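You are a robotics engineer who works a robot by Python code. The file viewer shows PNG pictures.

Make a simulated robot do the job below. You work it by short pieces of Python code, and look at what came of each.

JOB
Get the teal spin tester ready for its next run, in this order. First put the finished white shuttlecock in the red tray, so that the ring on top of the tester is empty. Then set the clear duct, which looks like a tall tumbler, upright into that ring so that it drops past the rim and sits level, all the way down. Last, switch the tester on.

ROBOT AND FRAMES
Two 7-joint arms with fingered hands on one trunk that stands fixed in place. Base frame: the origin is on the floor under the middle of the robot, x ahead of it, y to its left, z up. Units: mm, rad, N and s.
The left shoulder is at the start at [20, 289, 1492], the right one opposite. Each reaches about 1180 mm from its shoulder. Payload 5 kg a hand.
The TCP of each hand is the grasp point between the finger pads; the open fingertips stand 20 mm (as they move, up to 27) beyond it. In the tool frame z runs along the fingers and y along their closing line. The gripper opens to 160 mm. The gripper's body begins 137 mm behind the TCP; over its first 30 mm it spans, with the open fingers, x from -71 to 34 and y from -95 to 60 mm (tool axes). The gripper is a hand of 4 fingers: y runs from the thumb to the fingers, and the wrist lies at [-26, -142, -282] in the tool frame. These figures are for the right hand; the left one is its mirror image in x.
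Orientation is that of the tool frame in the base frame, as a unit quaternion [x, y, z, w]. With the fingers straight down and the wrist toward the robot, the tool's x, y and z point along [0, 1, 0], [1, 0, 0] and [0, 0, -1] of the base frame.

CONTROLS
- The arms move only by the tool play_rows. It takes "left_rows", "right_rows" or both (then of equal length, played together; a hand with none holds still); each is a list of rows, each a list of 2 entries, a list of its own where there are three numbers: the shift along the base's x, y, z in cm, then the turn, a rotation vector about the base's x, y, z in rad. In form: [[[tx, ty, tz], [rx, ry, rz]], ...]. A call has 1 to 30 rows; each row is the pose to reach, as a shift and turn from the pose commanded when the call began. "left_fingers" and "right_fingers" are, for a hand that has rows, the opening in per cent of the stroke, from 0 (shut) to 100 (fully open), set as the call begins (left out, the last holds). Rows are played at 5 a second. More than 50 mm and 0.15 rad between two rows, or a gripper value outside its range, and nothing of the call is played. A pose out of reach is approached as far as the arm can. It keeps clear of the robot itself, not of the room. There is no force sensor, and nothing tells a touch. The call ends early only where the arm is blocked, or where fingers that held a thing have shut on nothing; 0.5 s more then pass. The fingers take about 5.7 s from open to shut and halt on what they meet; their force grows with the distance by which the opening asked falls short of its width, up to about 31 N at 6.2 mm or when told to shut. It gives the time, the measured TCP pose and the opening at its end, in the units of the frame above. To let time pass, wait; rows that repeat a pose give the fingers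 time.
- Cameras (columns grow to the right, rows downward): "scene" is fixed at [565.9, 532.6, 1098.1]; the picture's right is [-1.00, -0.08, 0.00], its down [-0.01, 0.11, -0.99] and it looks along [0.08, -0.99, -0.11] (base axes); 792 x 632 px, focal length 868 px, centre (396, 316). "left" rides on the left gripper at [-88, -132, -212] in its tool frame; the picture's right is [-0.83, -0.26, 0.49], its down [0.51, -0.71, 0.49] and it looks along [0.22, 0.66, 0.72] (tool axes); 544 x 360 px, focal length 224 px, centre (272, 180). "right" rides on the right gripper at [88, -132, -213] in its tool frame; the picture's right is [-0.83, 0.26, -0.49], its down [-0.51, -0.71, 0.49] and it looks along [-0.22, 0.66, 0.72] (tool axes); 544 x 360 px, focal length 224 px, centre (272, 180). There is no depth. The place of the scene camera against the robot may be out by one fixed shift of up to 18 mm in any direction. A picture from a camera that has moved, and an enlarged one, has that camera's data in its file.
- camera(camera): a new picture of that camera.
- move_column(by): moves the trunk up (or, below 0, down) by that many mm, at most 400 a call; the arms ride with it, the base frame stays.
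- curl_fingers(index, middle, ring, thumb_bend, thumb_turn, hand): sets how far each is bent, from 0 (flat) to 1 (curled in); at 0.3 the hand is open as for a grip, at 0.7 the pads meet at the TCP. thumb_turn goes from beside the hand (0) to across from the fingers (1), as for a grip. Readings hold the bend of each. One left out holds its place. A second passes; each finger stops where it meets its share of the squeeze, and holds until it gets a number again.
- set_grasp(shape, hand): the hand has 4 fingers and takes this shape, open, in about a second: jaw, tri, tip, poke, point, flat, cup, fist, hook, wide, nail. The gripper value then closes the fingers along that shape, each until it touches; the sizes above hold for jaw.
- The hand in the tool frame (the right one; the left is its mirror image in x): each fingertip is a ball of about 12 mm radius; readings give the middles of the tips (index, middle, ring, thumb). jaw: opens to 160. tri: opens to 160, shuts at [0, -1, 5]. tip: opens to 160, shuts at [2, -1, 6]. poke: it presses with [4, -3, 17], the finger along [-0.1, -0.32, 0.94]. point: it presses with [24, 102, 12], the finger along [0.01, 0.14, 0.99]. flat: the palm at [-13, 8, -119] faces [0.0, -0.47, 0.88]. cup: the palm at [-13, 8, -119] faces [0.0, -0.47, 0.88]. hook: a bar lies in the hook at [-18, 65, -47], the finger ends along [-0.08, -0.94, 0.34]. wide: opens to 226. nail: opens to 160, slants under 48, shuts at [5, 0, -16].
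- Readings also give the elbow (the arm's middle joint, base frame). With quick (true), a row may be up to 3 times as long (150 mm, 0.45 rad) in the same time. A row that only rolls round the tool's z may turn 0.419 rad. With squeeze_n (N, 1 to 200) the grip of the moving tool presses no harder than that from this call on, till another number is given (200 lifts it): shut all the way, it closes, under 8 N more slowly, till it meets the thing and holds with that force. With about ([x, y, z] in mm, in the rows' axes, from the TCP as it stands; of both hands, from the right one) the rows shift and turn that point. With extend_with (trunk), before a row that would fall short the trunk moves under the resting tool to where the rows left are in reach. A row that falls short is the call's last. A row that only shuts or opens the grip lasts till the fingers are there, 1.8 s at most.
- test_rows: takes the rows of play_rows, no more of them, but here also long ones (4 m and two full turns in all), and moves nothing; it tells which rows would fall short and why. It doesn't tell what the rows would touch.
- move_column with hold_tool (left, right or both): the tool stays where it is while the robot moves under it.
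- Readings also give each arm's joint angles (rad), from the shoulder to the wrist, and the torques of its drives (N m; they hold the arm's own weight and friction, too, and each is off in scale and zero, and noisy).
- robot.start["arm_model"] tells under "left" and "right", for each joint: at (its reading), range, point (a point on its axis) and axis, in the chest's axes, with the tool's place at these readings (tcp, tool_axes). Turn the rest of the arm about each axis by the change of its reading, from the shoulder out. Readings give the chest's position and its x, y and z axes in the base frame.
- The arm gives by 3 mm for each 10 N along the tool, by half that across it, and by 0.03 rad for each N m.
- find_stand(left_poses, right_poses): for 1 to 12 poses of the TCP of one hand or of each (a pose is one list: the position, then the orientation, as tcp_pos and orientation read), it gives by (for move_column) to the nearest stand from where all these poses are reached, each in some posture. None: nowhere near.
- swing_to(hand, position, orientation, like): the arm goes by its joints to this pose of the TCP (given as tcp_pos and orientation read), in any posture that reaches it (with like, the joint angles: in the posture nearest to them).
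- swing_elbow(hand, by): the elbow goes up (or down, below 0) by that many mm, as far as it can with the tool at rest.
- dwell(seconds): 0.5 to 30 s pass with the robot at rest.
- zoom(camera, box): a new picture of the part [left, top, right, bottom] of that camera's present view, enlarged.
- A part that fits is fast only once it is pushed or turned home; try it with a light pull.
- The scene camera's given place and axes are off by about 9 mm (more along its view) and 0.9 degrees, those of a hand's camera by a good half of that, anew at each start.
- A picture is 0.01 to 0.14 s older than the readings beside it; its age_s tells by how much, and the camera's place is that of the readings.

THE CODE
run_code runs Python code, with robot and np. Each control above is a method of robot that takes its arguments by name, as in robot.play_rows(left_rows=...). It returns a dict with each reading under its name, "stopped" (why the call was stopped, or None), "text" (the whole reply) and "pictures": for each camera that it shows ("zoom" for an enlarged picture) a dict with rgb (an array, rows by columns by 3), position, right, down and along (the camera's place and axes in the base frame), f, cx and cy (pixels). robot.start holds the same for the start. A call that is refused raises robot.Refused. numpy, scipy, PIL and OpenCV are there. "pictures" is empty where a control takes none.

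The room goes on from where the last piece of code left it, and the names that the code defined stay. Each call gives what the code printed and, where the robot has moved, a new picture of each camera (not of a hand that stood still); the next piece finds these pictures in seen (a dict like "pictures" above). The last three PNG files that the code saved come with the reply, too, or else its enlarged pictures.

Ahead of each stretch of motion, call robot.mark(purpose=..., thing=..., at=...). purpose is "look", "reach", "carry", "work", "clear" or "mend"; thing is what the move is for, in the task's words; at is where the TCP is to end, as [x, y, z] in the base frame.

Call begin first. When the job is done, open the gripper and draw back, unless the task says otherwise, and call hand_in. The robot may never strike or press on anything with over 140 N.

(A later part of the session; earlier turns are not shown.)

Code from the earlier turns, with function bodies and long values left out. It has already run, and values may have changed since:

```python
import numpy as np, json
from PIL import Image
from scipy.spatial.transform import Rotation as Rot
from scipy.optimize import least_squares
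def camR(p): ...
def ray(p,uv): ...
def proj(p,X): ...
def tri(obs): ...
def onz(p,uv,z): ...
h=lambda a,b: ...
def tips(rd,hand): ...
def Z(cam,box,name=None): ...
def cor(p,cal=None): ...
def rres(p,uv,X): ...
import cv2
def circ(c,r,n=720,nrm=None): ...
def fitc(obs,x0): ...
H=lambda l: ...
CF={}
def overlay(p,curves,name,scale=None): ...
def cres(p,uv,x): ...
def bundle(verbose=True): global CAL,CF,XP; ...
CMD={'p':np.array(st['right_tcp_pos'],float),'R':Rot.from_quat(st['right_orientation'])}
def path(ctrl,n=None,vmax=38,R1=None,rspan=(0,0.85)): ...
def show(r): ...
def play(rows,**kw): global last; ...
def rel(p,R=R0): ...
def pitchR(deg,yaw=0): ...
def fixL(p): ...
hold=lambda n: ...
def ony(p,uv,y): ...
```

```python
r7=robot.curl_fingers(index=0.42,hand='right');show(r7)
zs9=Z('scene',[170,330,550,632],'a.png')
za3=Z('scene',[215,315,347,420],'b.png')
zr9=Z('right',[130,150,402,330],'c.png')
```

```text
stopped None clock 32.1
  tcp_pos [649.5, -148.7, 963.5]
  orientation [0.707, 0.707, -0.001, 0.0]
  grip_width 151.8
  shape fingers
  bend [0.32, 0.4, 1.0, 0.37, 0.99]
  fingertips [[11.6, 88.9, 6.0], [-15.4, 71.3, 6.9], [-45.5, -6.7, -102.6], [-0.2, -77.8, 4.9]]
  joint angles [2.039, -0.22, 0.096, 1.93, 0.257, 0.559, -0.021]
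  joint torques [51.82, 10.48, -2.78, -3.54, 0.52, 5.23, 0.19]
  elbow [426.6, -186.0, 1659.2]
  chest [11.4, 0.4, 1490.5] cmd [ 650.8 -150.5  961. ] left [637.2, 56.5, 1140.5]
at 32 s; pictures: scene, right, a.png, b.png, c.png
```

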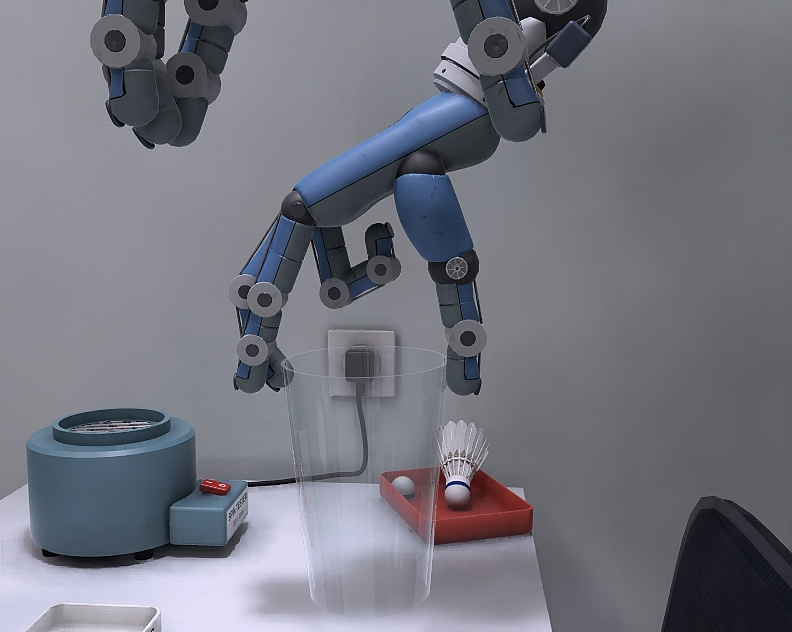

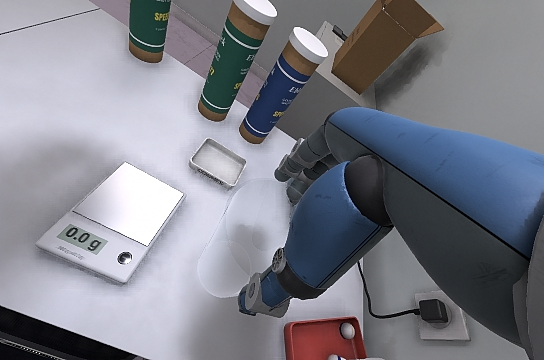

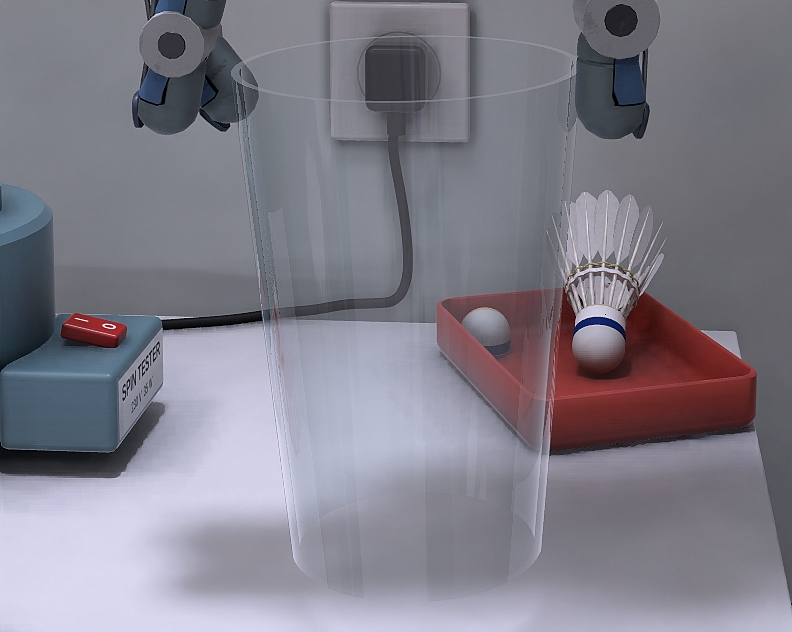

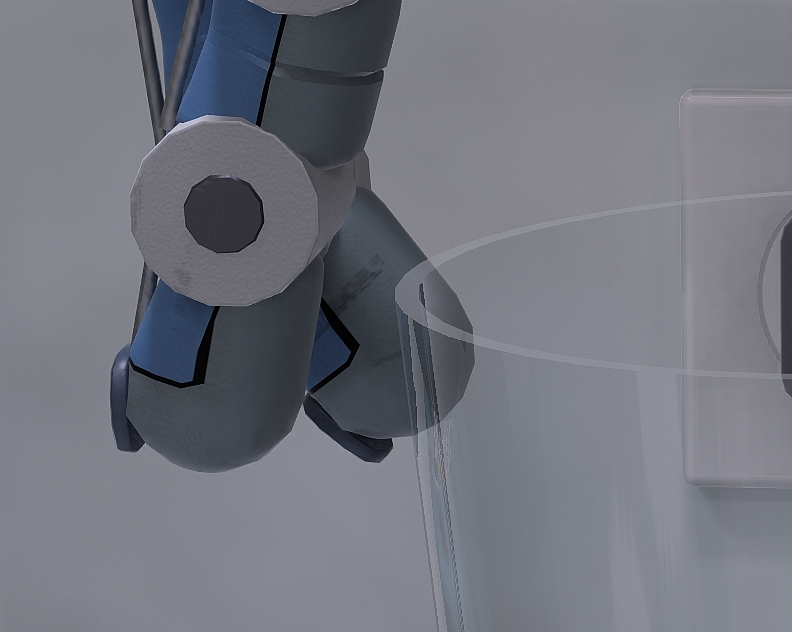

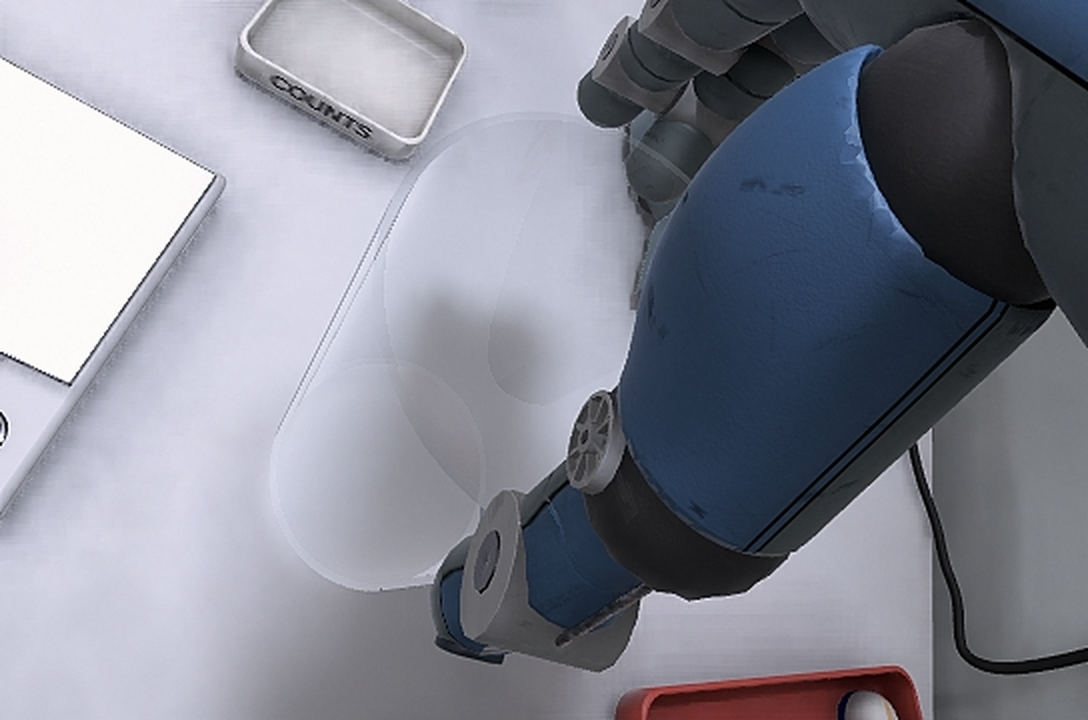

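```python
def ZA(cam,box,n=4):
    ps=[Z(cam,box) for _ in range(n)]
    p=ps[-1];p['rgb']=np.mean([q['rgb'].astype(float) for q in ps],0)
    return fixL(p) if cam=='left' else p
def enh(p,name,curves=(),gain=5,sig=12):
    s=1 if p['cam']=='scene' else 2
    g=cv2.resize(p['rgb'].astype('float32'),None,fx=s,fy=s,interpolation=cv2.INTER_CUBIC)
    b=cv2.GaussianBlur(g,(0,0),sig);im=np.ascontiguousarray(np.clip(0.4*b+75+gain*(g-b),0,255).astype('uint8'))
    q=cor(p)
    for i,C in enumerate(curves):
        col=[(255,0,0),(0,255,0),(255,255,0),(0,0,255)][i%4]
        for u in proj(q,C)*s: cv2.circle(im,(int(round(u[0])),int(round(u[1]))),1,col,-1)
    Image.fromarray(im).save(name)
ds=ZA('scene',[180,335,545,626]);dl=ZA('left',[370,150,521,250]);dr=ZA('right',[150,170,354,305])
enh(ds,'a.png',gain=3);enh(dl,'b.png',gain=6);enh(dr,'c.png',gain=6)
```

```text
at 32 s; pictures: a.png, b.png, c.png
```

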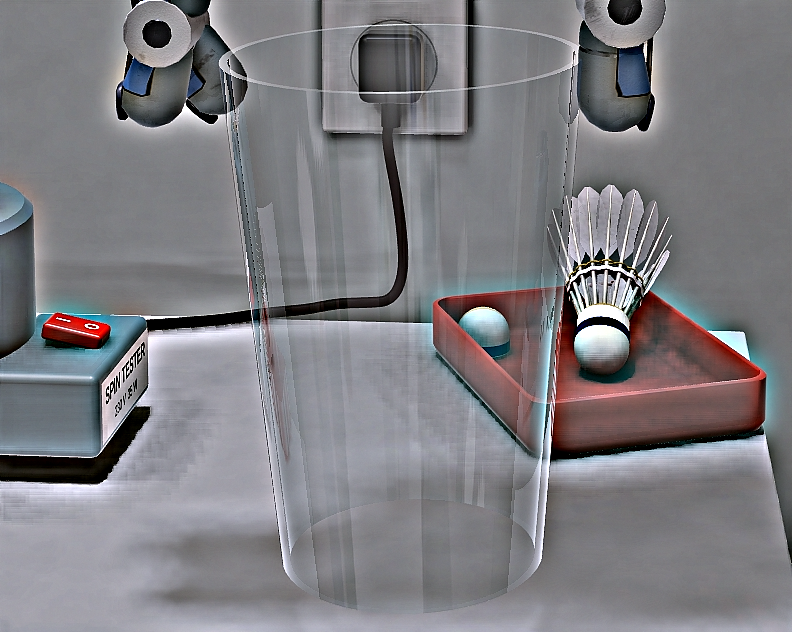

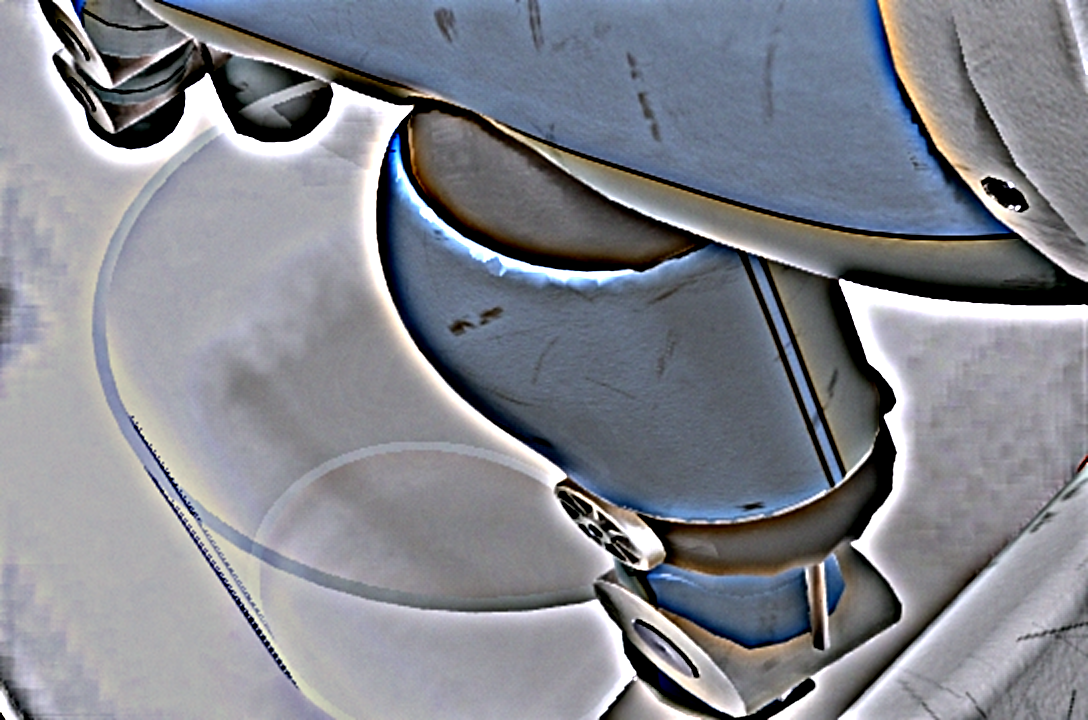

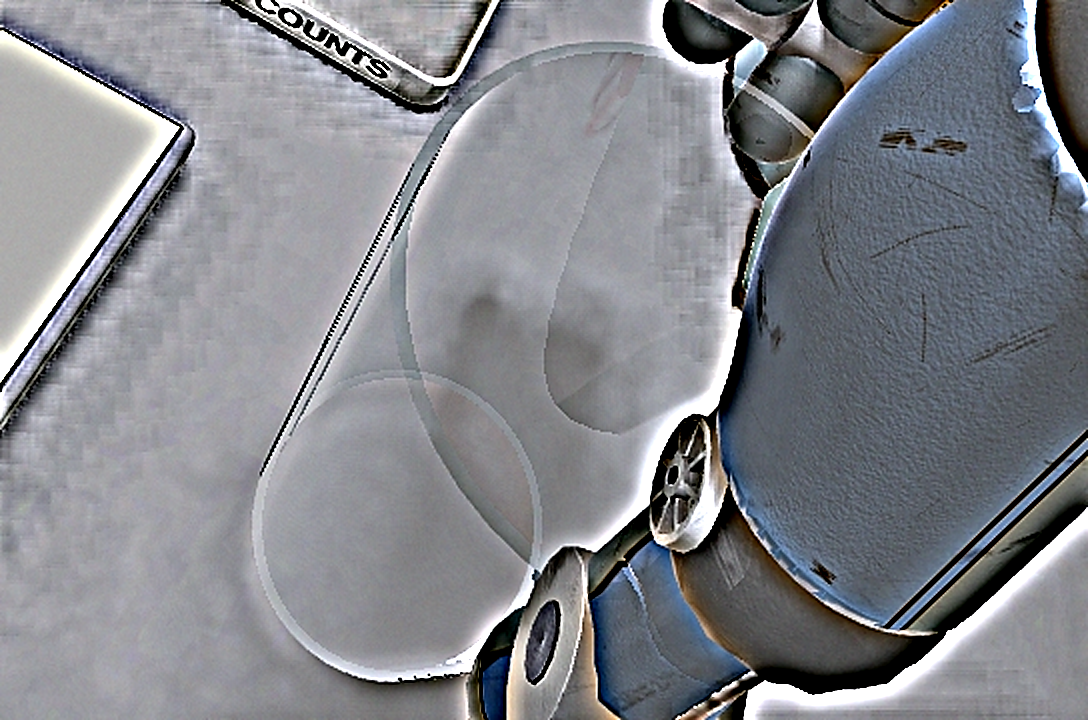

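```python
def cres_t(p,uv,c,r,Rm):
    q=dict(p);q['position']=Rm.T@(np.array(p['position'])-c)
    for k in('right','down','along'): q[k]=Rm.T@np.array(p[k])
    return cres(q,uv,np.array([0,0,0,r]))
def fitduct(top,bot,b0,free=False,w={'scene':1,'left':.7,'right':.3}):
    T=[(cor(p),uv) for p,l in top for uv in l];B=[(cor(p),uv) for p,l in bot for uv in l]
    def un(x):
        Rm=Rot.from_rotvec([x[3]/190,x[4]/190,0]).as_matrix();return x[:3],x[:3]+Rm[:,2]*x[7],Rm
    pri=np.array([48.9,65.6,190.3])
    def f(x):
        b,t,Rm=un(x)
        return np.r_[[w[p['cam']]*cres_t(p,uv,t,x[6],Rm) for p,uv in T],[w[p['cam']]*cres_t(p,uv,b,x[5],Rm) for p,uv in B],(x[5:]-pri)*(0.1 if free else 10)]
    s=least_squares(f,np.r_[b0,0,0,pri]);b,t,Rm=un(s.x)
    print('bottom',b.round(1),'top',t.round(1),'tilt deg about x,y',np.degrees(s.x[3:5]/190).round(2),s.x[5:].round(1));print(s.fun.round(1))
    return b,t,Rm
top=[(ds,[(219,64),(579,51),(400,92.5),(300,28),(300,89),(500,84),(500,27)]),(dl,H([(93,325),(125,212),(200,137),(110,402),(300,577),(470,612),(570,606)])),(dr,H([(390,280),(610,41),(500,69),(413,400),(470,500)]))]
bot=[(ds,[(281,556),(542,550),(410,613),(330,600),(490,598),(410,498)]),(dl,H([(420,441),(300,478),(520,458),(252,565),(325,715)])),(dr,H([(252,520),(400,370),(543,520),(385,682),(285,630),(500,407),(310,403)]))]
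b,t,Rm=fitduct(top,bot,[650,-155,780],free=True)
b,t,Rm=fitduct(top[:2],bot[:2],[650,-155,780])
fitduct(top[::2],bot[::2],[650,-155,780]);
```

```text
bottom [ 648.2 -156.   780.8] top [ 650.9 -150.6  971.4] tilt deg about x,y [-1.61  0.79] [ 49.   65.6 190.6]
[ 0.1 -0.9 -0.   0.9 -0.  -0.2 -0.5  0.1  0.2 -0.2 -0.2  0.1  0.2  0.3
  0.4 -0.1  0.1  0.5  0.4  0.2  0.1 -0.1 -0.8 -0.3 -1.1  0.1  0.1  0.7
 -0.6  0.4  0.4 -0.2 -0.3  0.3  0.7  0.2  0.   0.  -0.   0. ]
bottom [ 648.3 -156.   781. ] top [ 651.  -150.9  971.2] tilt deg about x,y [-1.54  0.79] [ 48.9  65.6 190.3]
[-0.  -0.8 -0.1  1.1 -0.1 -0.2 -0.3  0.1  0.3 -0.2 -0.1  0.2  0.2  0.4
  0.2  0.3  0.1 -0.6 -0.1 -1.2  0.1  0.   0.7 -0.7  0.5  0.  -0.   0.1]
bottom [ 648.1 -154.9  781.2] top [ 651.  -150.1  971.5] tilt deg about x,y [-1.45  0.86] [ 48.9  65.6 190.3]
[-0.2 -0.8  0.1  1.1  0.1  0.  -0.4  0.3 -0.2 -0.1  0.4  0.4  0.2  0.2
 -0.  -0.8 -0.3 -0.9  0.2 -0.4 -0.   0.4  0.6  0.3 -0.3 -0.  -0.  -0. ]
at 32 s; pictures: none, as the robot has not moved
```

```python
robot.mark(purpose='carry',thing='clear duct into the ring',at=[921,-301,1050])
dR=Rot.from_rotvec(np.radians([1.55,-0.8,0]))
off=dR.apply(np.array([648.2,-155.8,781])-CMD['p']);tgt=np.array([921.1,-300.8,894])-off;print(off,tgt)
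r8=play(path([[668,-160,1095],[895,-286,1108],tgt],n=25,R1=dR*CMD['R']))
ds=ZA('scene',[0,200,320,455]);dl=ZA('left',[320,0,516,130]);dr=ZA('right',[150,175,354,310])
enh(ds,'a.png',gain=3);enh(dl,'b.png',gain=3);enh(dr,'c.png',gain=3)
```

```text
[-8.58597579e-02 -4.28853281e-01 -1.80096248e+02] [ 921.18585976 -300.37114672 1074.09624847]
stopped None clock 37.7
  tcp_pos [919.7, -300.8, 1077.1]
  orientation [0.706, 0.708, 0.015, -0.004]
  grip_width 152.2
  shape fingers
  bend [0.32, 0.4, 1.0, 0.37, 0.99]
  fingertips [[11.6, 88.9, 6.0], [-15.4, 71.3, 6.9], [-45.5, -6.7, -102.6], [-1.0, -77.4, 4.2]]
  joint angles [1.965, 0.096, 0.042, 1.183, 0.077, -0.115, -0.166]
  joint torques [68.05, 5.81, -0.26, -14.77, 0.77, 5.19, 0.16]
  elbow [443.8, -330.6, 1631.2]
  chest [13.4, -2.7, 1492.0] cmd [ 921.2 -300.4 1074.1] left [638.0, 55.8, 1139.7]
at 38 s; pictures: scene, right, a.png, b.png, c.png
```

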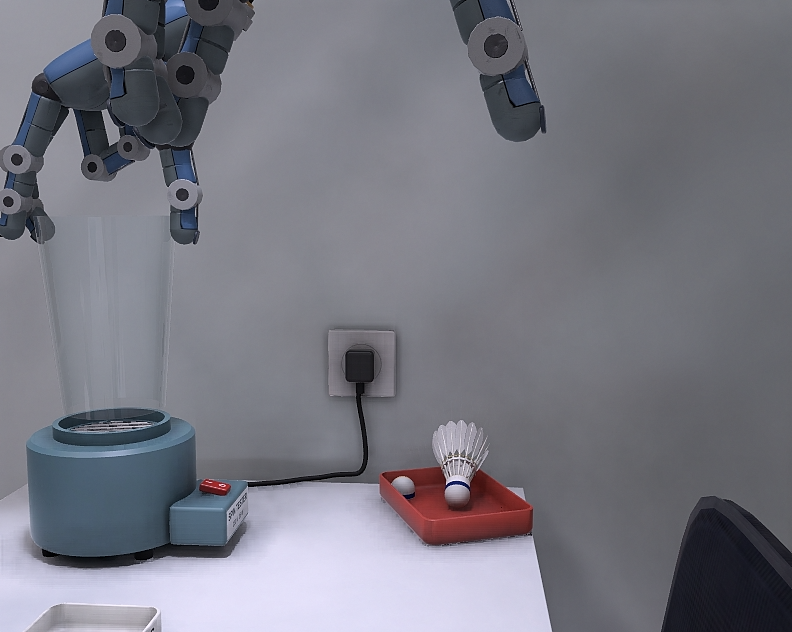

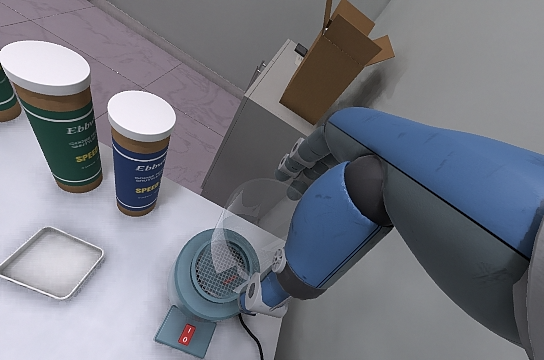

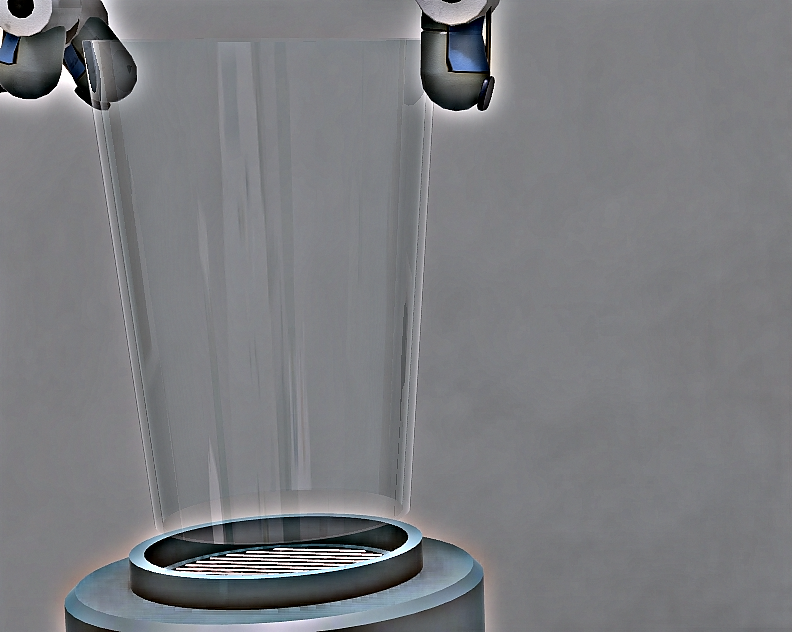

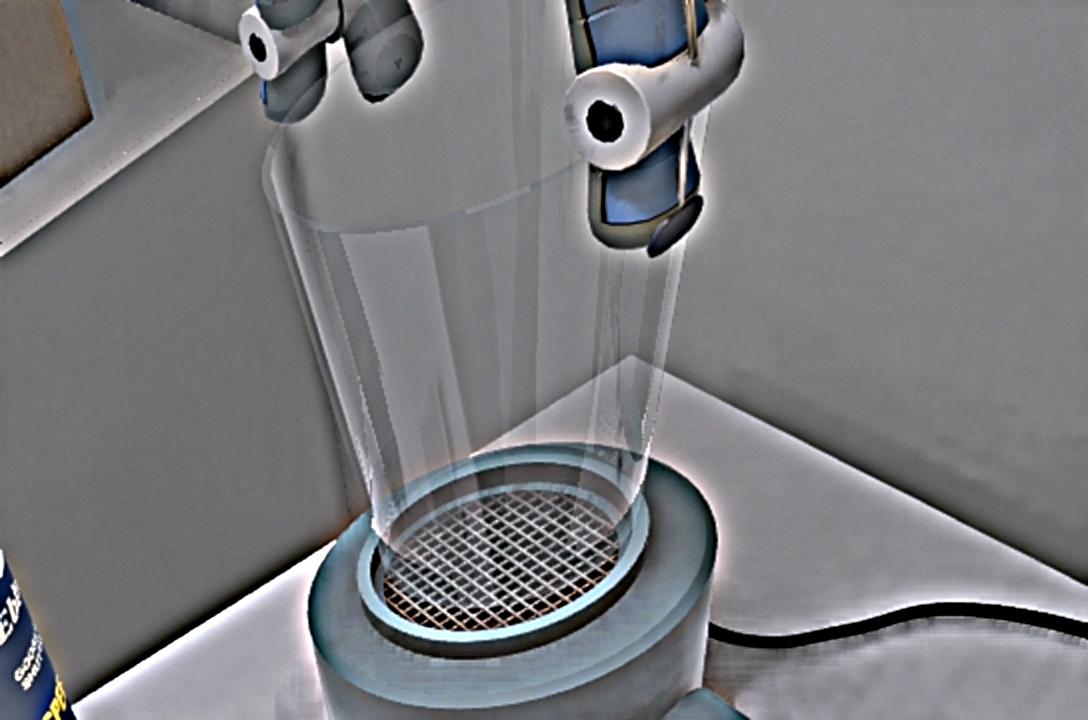

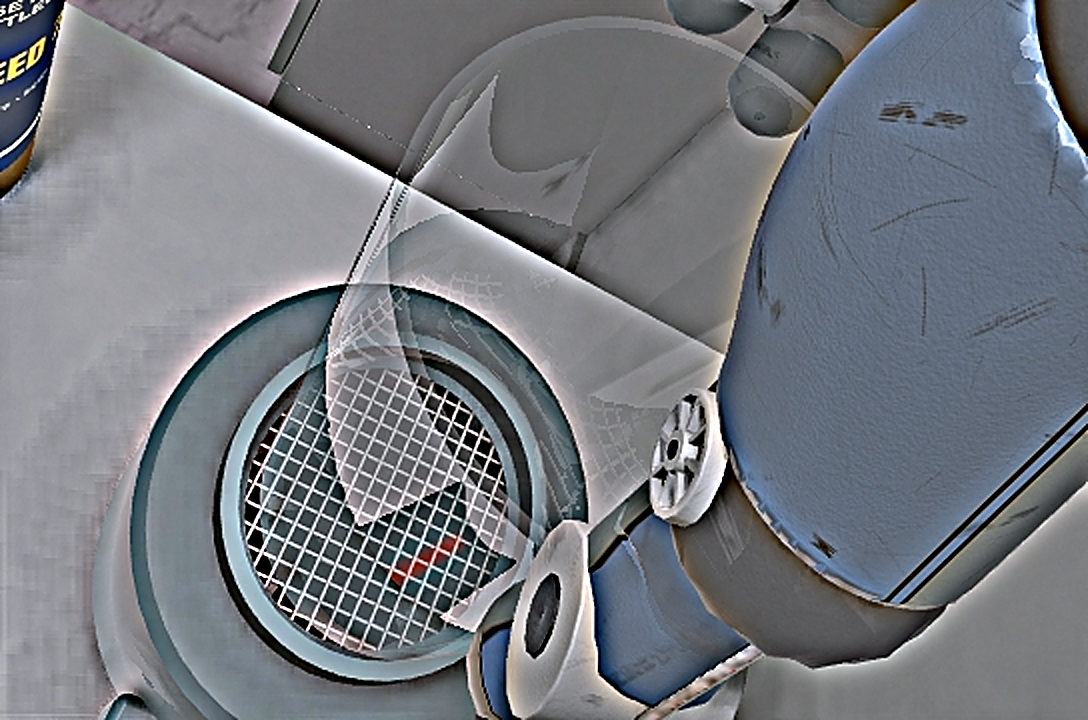

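```python
ds2=ZA('scene',[45,375,177,480]);dl2=ZA('left',[368,72,459,132]);dr2=ZA('right',[172,233,285,308])
enh(ds2,'a.png',gain=3,sig=25);enh(dl2,'b.png',gain=2.5,sig=30);enh(dr2,'c.png',gain=2.5,sig=30)
```

```text
at 38 s; pictures: a.png, b.png, c.png
```

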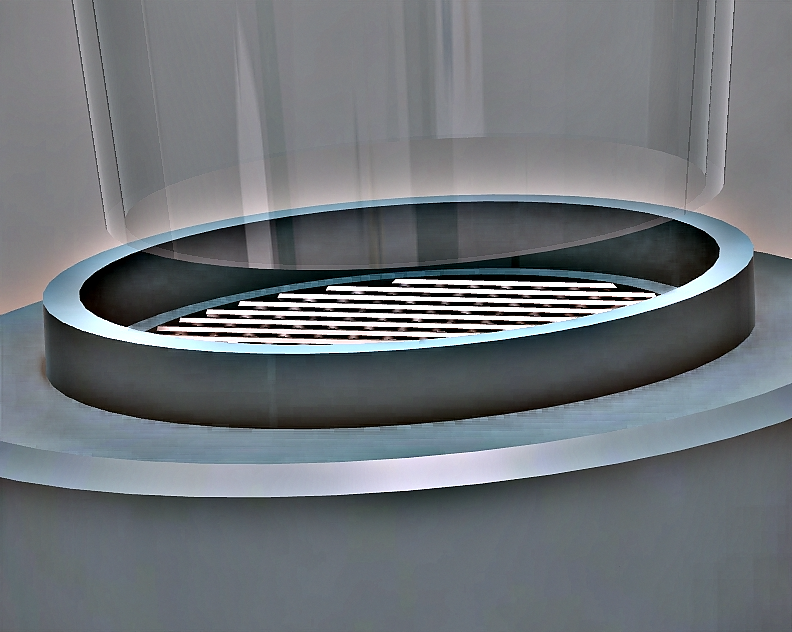

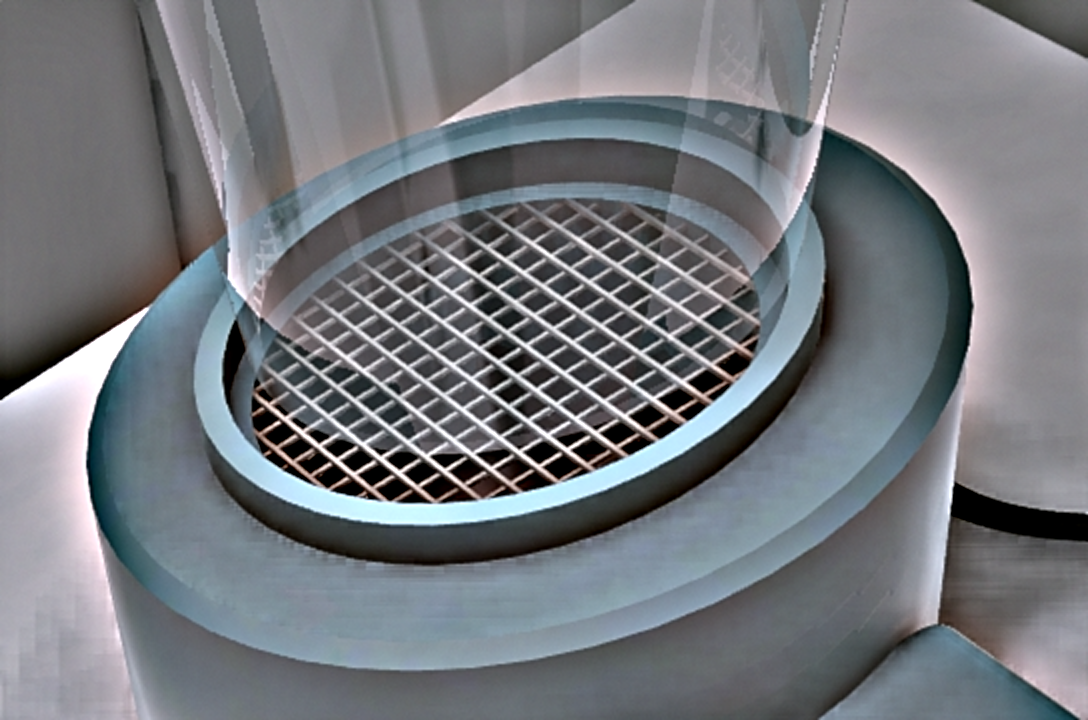

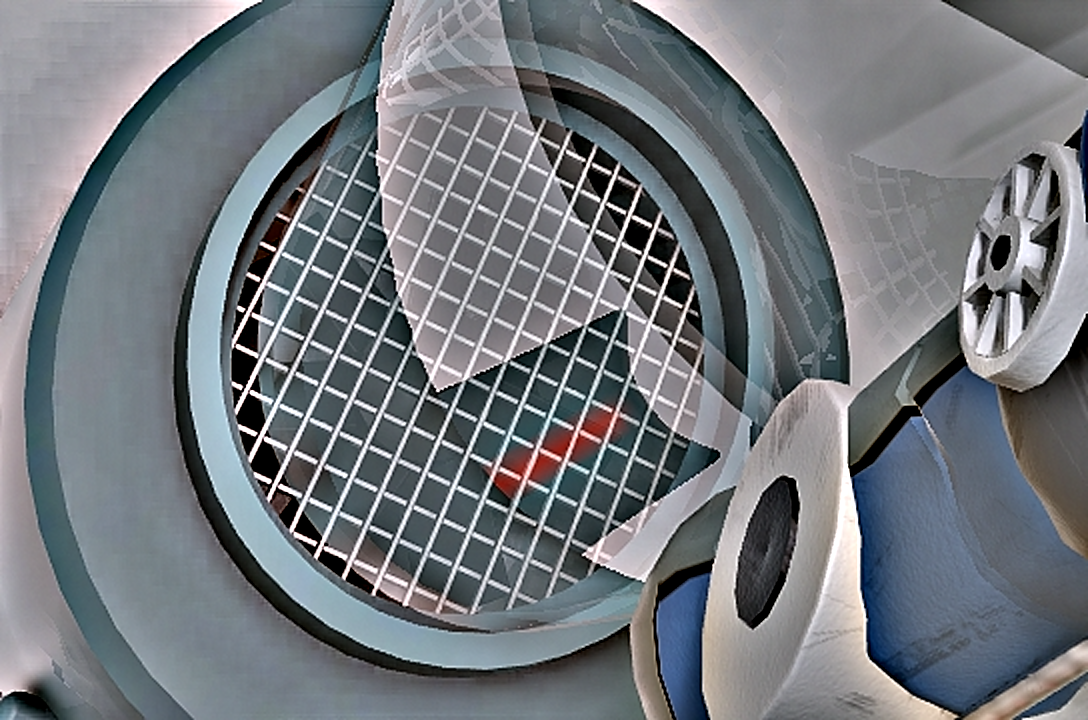

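```python
ri_s=[(79,294),(720,252),(310,345),(490,201),(200,339),(500,330),(650,296),(300,213),(160,243),(650,215)]
ro_s=[(42,299),(754,250),(310,353),(490,194),(150,344),(500,340),(680,302),(200,223),(650,203)]
ri_l=H([(222,378),(790,265),(425,503),(605,138),(300,478),(600,468),(720,396),(400,185),(290,260),(720,166)])
ro_l=H([(193,385),(824,268),(420,524),(605,118),(280,498),(600,491),(740,412)])
xi,e=fitc([(ds2,ri_s),(dl2,ri_l)],CF['ring_in']);print('ring in',xi.round(2),e)
xo,e=fitc([(ds2,ro_s),(dl2,ro_l)],CF['ring_out']);print('ring out',xo.round(2),e)
xb,e=fitc([(ds2,[(310,429),(150,418),(500,415),(680,373),(48,372),(755,320)]),(dl2,H([(420,564),(280,535),(600,532),(740,449)]))],CF['ring_out']-[0,0,12,0]);print('ring base',xb.round(2),e)
ri_r=H([(221,365),(485,632),(748,330),(300,540),(290,150),(600,98),(700,195)])
def shiftcam(p,pts,c):
    def mk(x):
        q=dict(p);q['position']=np.array(p['position'])+x;return q
    s=least_squares(lambda x:np.r_[[cres(cor(mk(x)),uv,c) for uv in pts],0.1*x],np.zeros(3));print('cam shift',s.x.round(1),s.fun.round(1));return s.x
sh=shiftcam(dr2,ri_r,xi)
dr2s=dict(dr2);dr2s['position']=np.array(dr2['position'])+sh
drs=dict(dr);drs['position']=np.array(dr['position'])+sh
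top=[(ds,[(83,41),(260,41)]),(dl,H([(262,178),(350,234),(430,226),(530,192),(300,225)])),(drs,H([(388,250),(615,15),(500,43),(412,375)]))]
bot=[(ds2,[(106,225),(724,182),(330,270),(200,264),(500,256),(620,232),(520,132),(300,143)]),(dl2,H([(237,340),(450,454),(320,433),(600,422),(720,352),(806,230)])),(dr2s,H([(258,340),(500,630),(300,500),(400,596),(775,340)]))]
b,t,Rm=fitduct(top,bot,[920,-302,894],free=True)
fitduct(top[:2],bot[:2],[920,-302,894],free=True);fitduct(top[::2],bot[::2],[920,-302,894]);
print('offset',(b-xi[:3]).round(2))
cv=[circ(b,48.9,70,Rm[:,2]),circ(t,65.6,70,Rm[:,2]),circ(xi[:3],xi[3],70)]
enh(ds,'a.png',cv,gain=3);enh(dl2,'b.png',cv,gain=2.5,sig=30);enh(dr2s,'c.png',cv,gain=2.5,sig=30)
```

```text
ring in [ 921.58 -301.15  882.06   50.19] 0.44118793374576815
ring out [ 921.91 -301.01  882.13   56.07] 0.2752897692442269
ring base [ 921.61 -300.58  870.16   55.45] 0.37356619592901524
cam shift [ 1.9 -2.9  2.9] [-0.1  0.6  0.8 -1.2  1.  -0.7 -0.8  0.2 -0.3  0.3]
bottom [ 920.2 -303.9  893.9] top [ 920.3 -301.5 1083.8] tilt deg about x,y [-0.73  0.02] [ 49.   66.  189.9]
[ 0.  -0.3  0.1  0.1  0.3  0.2  0.  -0.4  0.1 -0.2 -0.4 -0.6  0.5  0.3
  0.3  0.  -0.1 -0.4  0.4  0.7 -0.1  0.  -0.3 -0.7  0.1 -0.3  0.2 -0.2
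 -0.1  0.   0.   0.  -0. ]
bottom [ 920.1 -303.7  893.9] top [ 920.1 -301.3 1083.8] tilt deg about x,y [-0.73  0.01] [ 49.   66.1 189.9]
[ 0.1 -0.2 -0.  -0.   0.2  0.1 -0.1 -0.5  0.5  0.3  0.4  0.1 -0.1 -0.4
  0.4  0.7 -0.2 -0.1 -0.4 -0.7  0.2  0.   0.  -0. ]
bottom [ 920.1 -304.8  893.6] top [ 920.7 -302.  1083.9] tilt deg about x,y [-0.84  0.2 ] [ 48.9  65.6 190.3]
[-0.  -0.1 -0.1  0.2 -0.  -0.1 -0.   0.2  0.2  0.3  0.  -0.2 -0.4  0.6
 -0.1  0.1 -0.1 -0.1 -0.1  0.  -0.   0. ]
offset [-1.34 -2.8  11.8 ]
at 38 s; pictures: a.png, b.png, c.png
```

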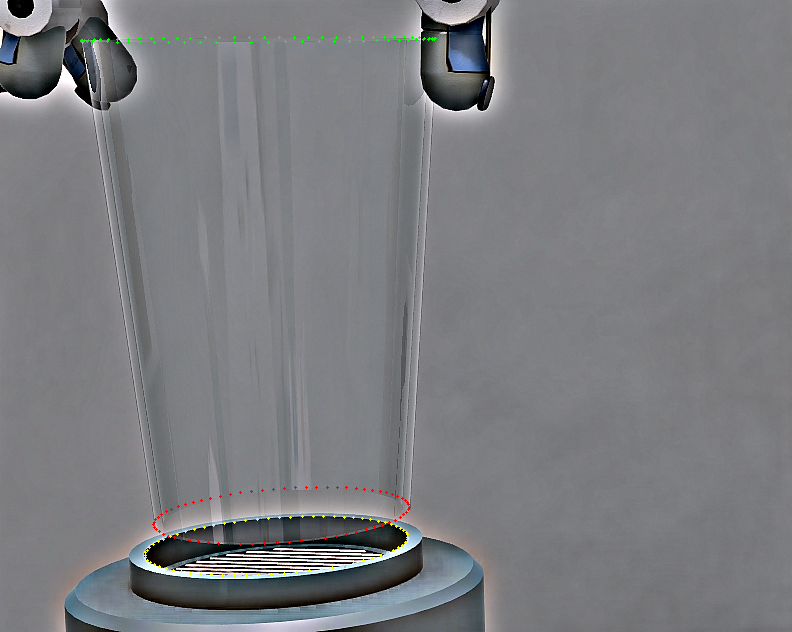

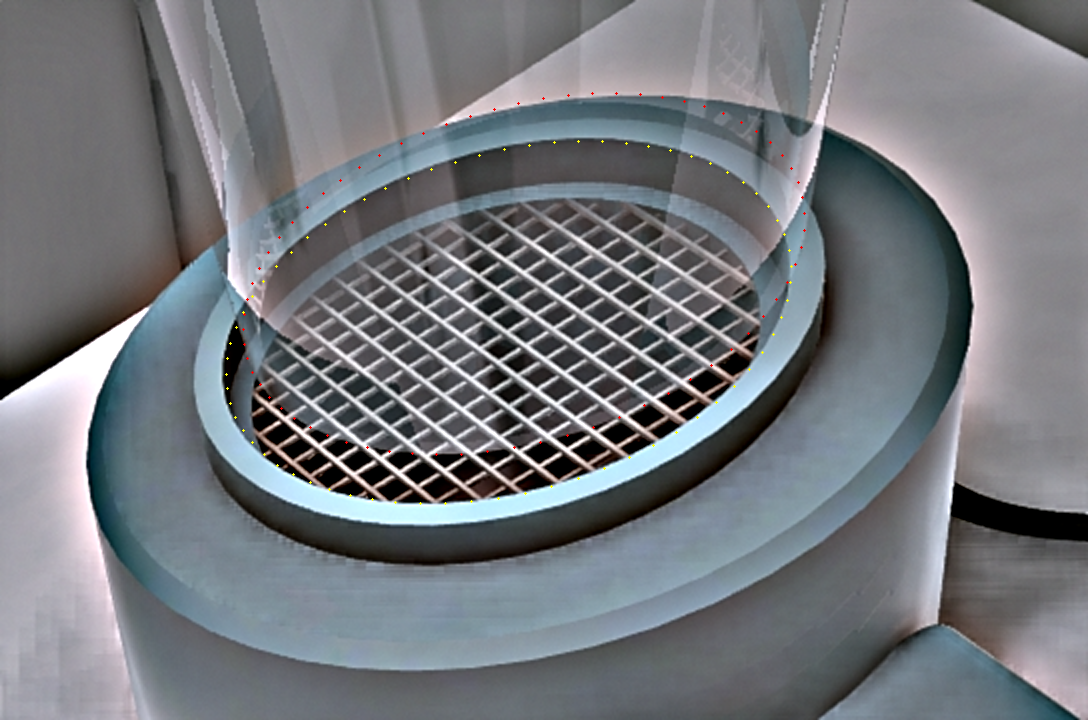

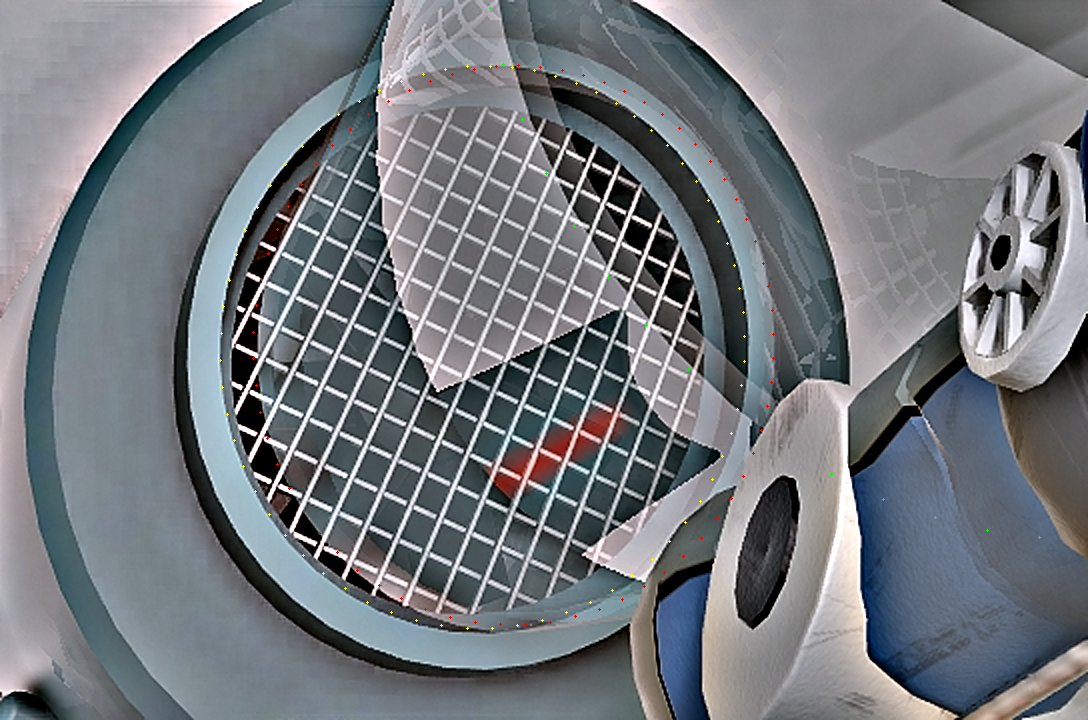

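```python
r9=play(path([CMD['p']+[1.4,2.9,-9.5]],n=4))
ds2=ZA('scene',[45,375,177,480]);dl2=ZA('left',[368,72,459,132]);dr2=ZA('right',[172,233,285,308])
cv=[circ(xi[:3]+[0,0,2.3],49,50,Rm[:,2])]
enh(ds2,'a.png',cv,gain=3,sig=25);enh(dl2,'b.png',cv,gain=2.5,sig=30);enh(dr2,'c.png',gain=2.5,sig=30)
```

```text
stopped None clock 39.7
  tcp_pos [919.7, -296.4, 1068.0]
  orientation [0.707, 0.708, 0.015, -0.004]
  grip_width 152.0
  shape fingers
  bend [0.32, 0.4, 1.0, 0.37, 0.99]
  fingertips [[11.6, 88.9, 6.0], [-15.4, 71.3, 6.9], [-45.5, -6.7, -102.6], [-1.0, -77.4, 4.2]]
  joint angles [1.948, 0.089, 0.042, 1.171, 0.079, -0.108, -0.162]
  joint torques [68.75, 5.63, -0.11, -14.35, 0.85, 4.95, 0.13]
  elbow [446.4, -330.4, 1627.0]
  chest [13.5, -2.7, 1492.0] cmd [ 922.6 -297.5 1064.6] left [638.1, 55.7, 1139.7]
at 40 s; pictures: scene, right, a.png, b.png, c.png
```

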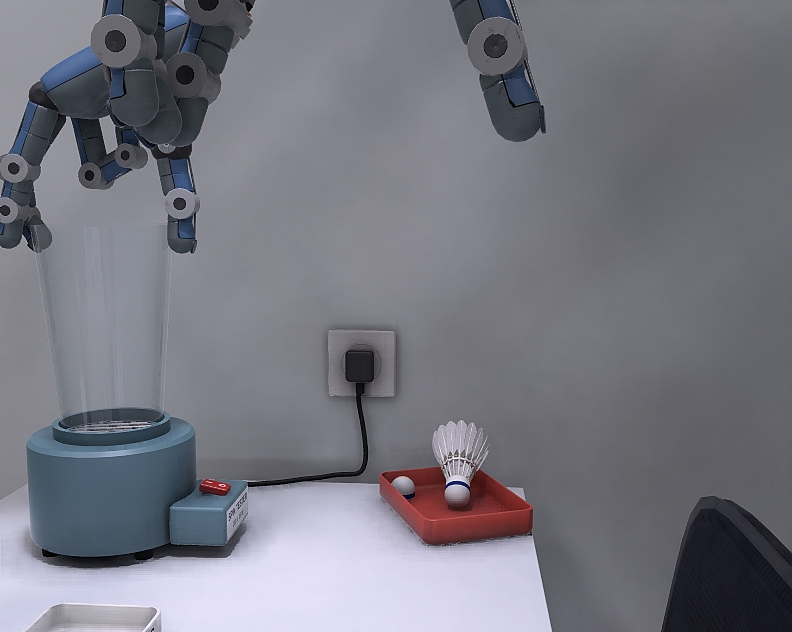

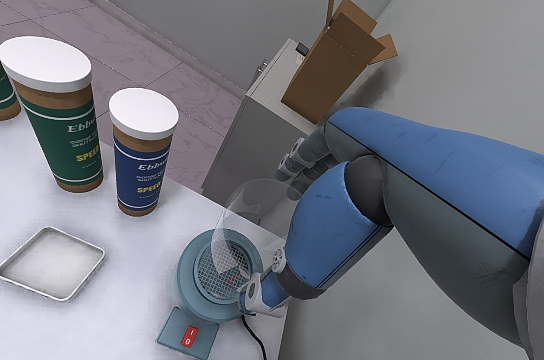

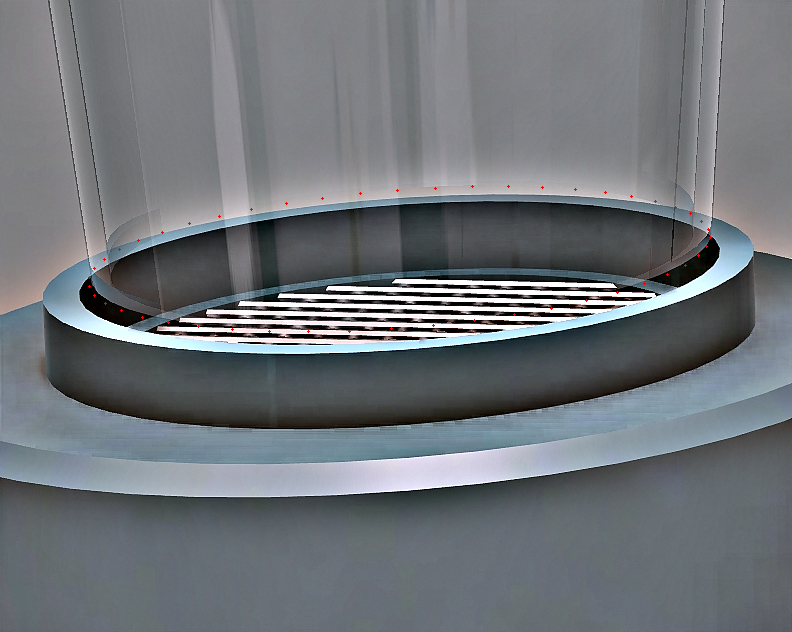

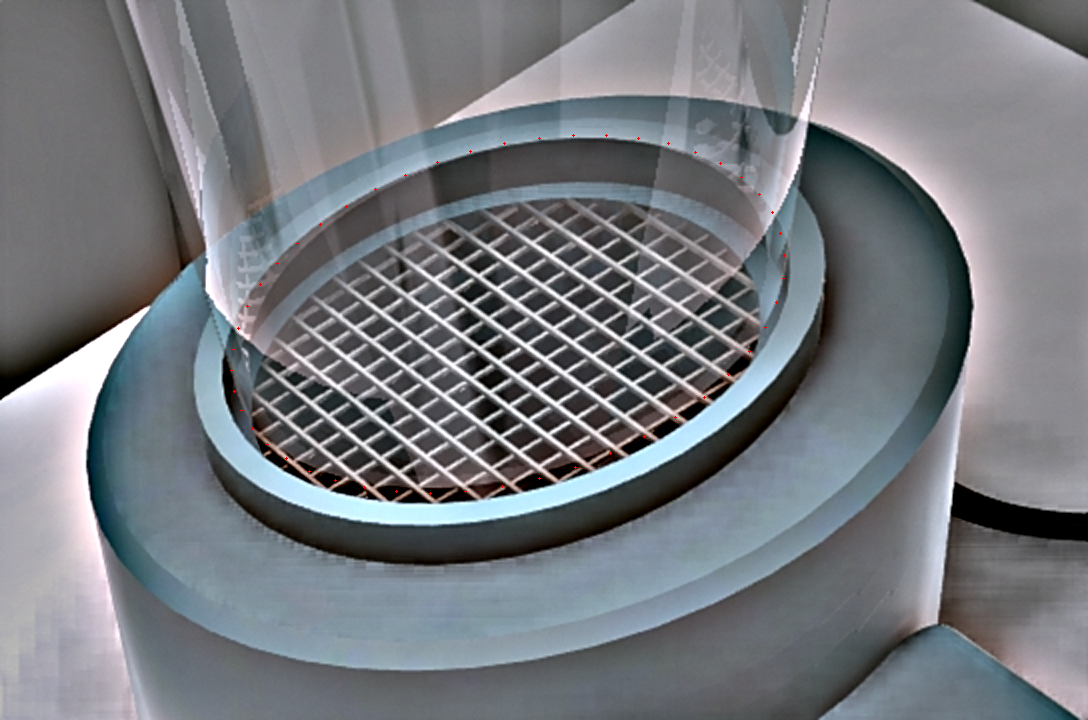

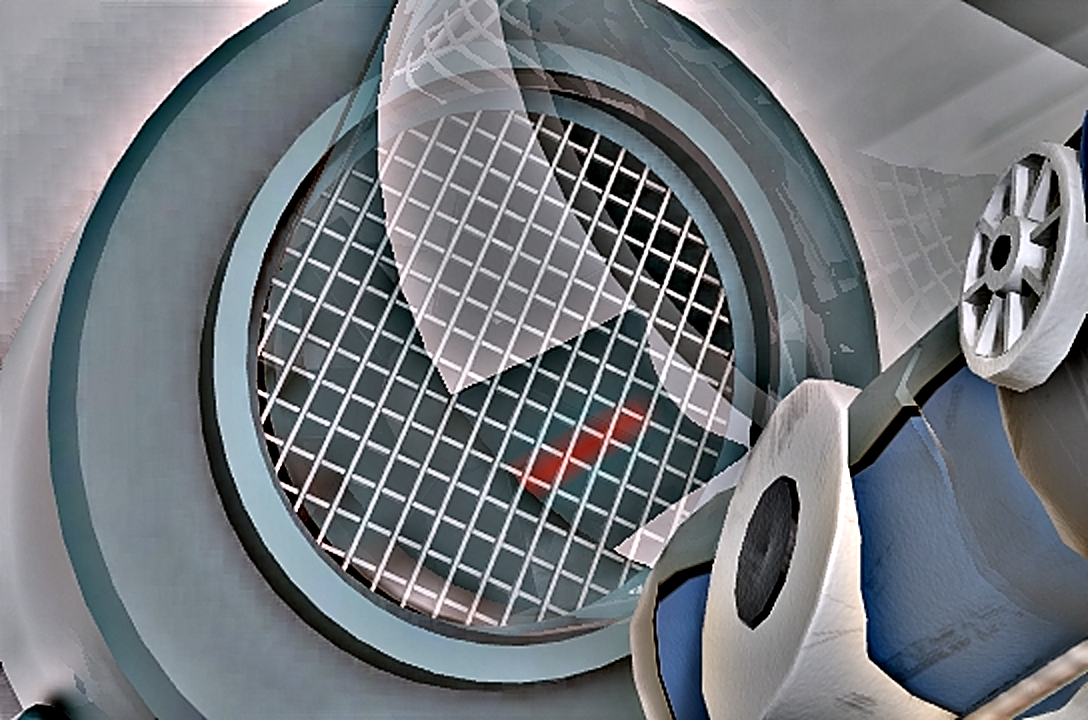

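```python
rows=[[[0,y/10,z/10],[0,0,0]] for y,z in [(0,-1.5),(0,-4.5),(-.2,-8),(-.7,-11.3),(-1.3,-14),(-1.8,-15.8)]]
r10=play(rows)
ds=ZA('scene',[0,200,320,455]);ds2=ZA('scene',[45,375,177,480]);dl=ZA('left',[320,0,516,130])
cv=[circ([xi[0],xi[1],870.1],49,50),circ([xi[0],xi[1],1060.1],66,60)]
enh(ds,'a.png',cv,gain=3);enh(ds2,'b.png',cv,gain=2.5,sig=30);enh(dl,'c.png',cv,gain=3)
```

```text
stopped None clock 41.4
  tcp_pos [922.0, -298.6, 1052.6]
  orientation [0.706, 0.708, 0.015, -0.004]
  grip_width 152.0
  shape fingers
  bend [0.32, 0.4, 1.0, 0.37, 0.99]
  fingertips [[11.6, 88.9, 6.0], [-15.1, 71.1, 6.8], [-45.5, -6.7, -102.6], [-1.0, -77.4, 4.2]]
  joint angles [1.918, 0.094, 0.047, 1.152, 0.075, -0.099, -0.166]
  joint torques [64.42, 5.34, -0.48, -13.23, 0.77, 4.18, 0.15]
  elbow [451.7, -330.2, 1613.8]
  chest [13.0, -2.5, 1492.0] cmd [ 922.6 -299.3 1048.8] left [637.9, 55.8, 1139.7]
at 41 s; pictures: scene, right, a.png, b.png, c.png
```

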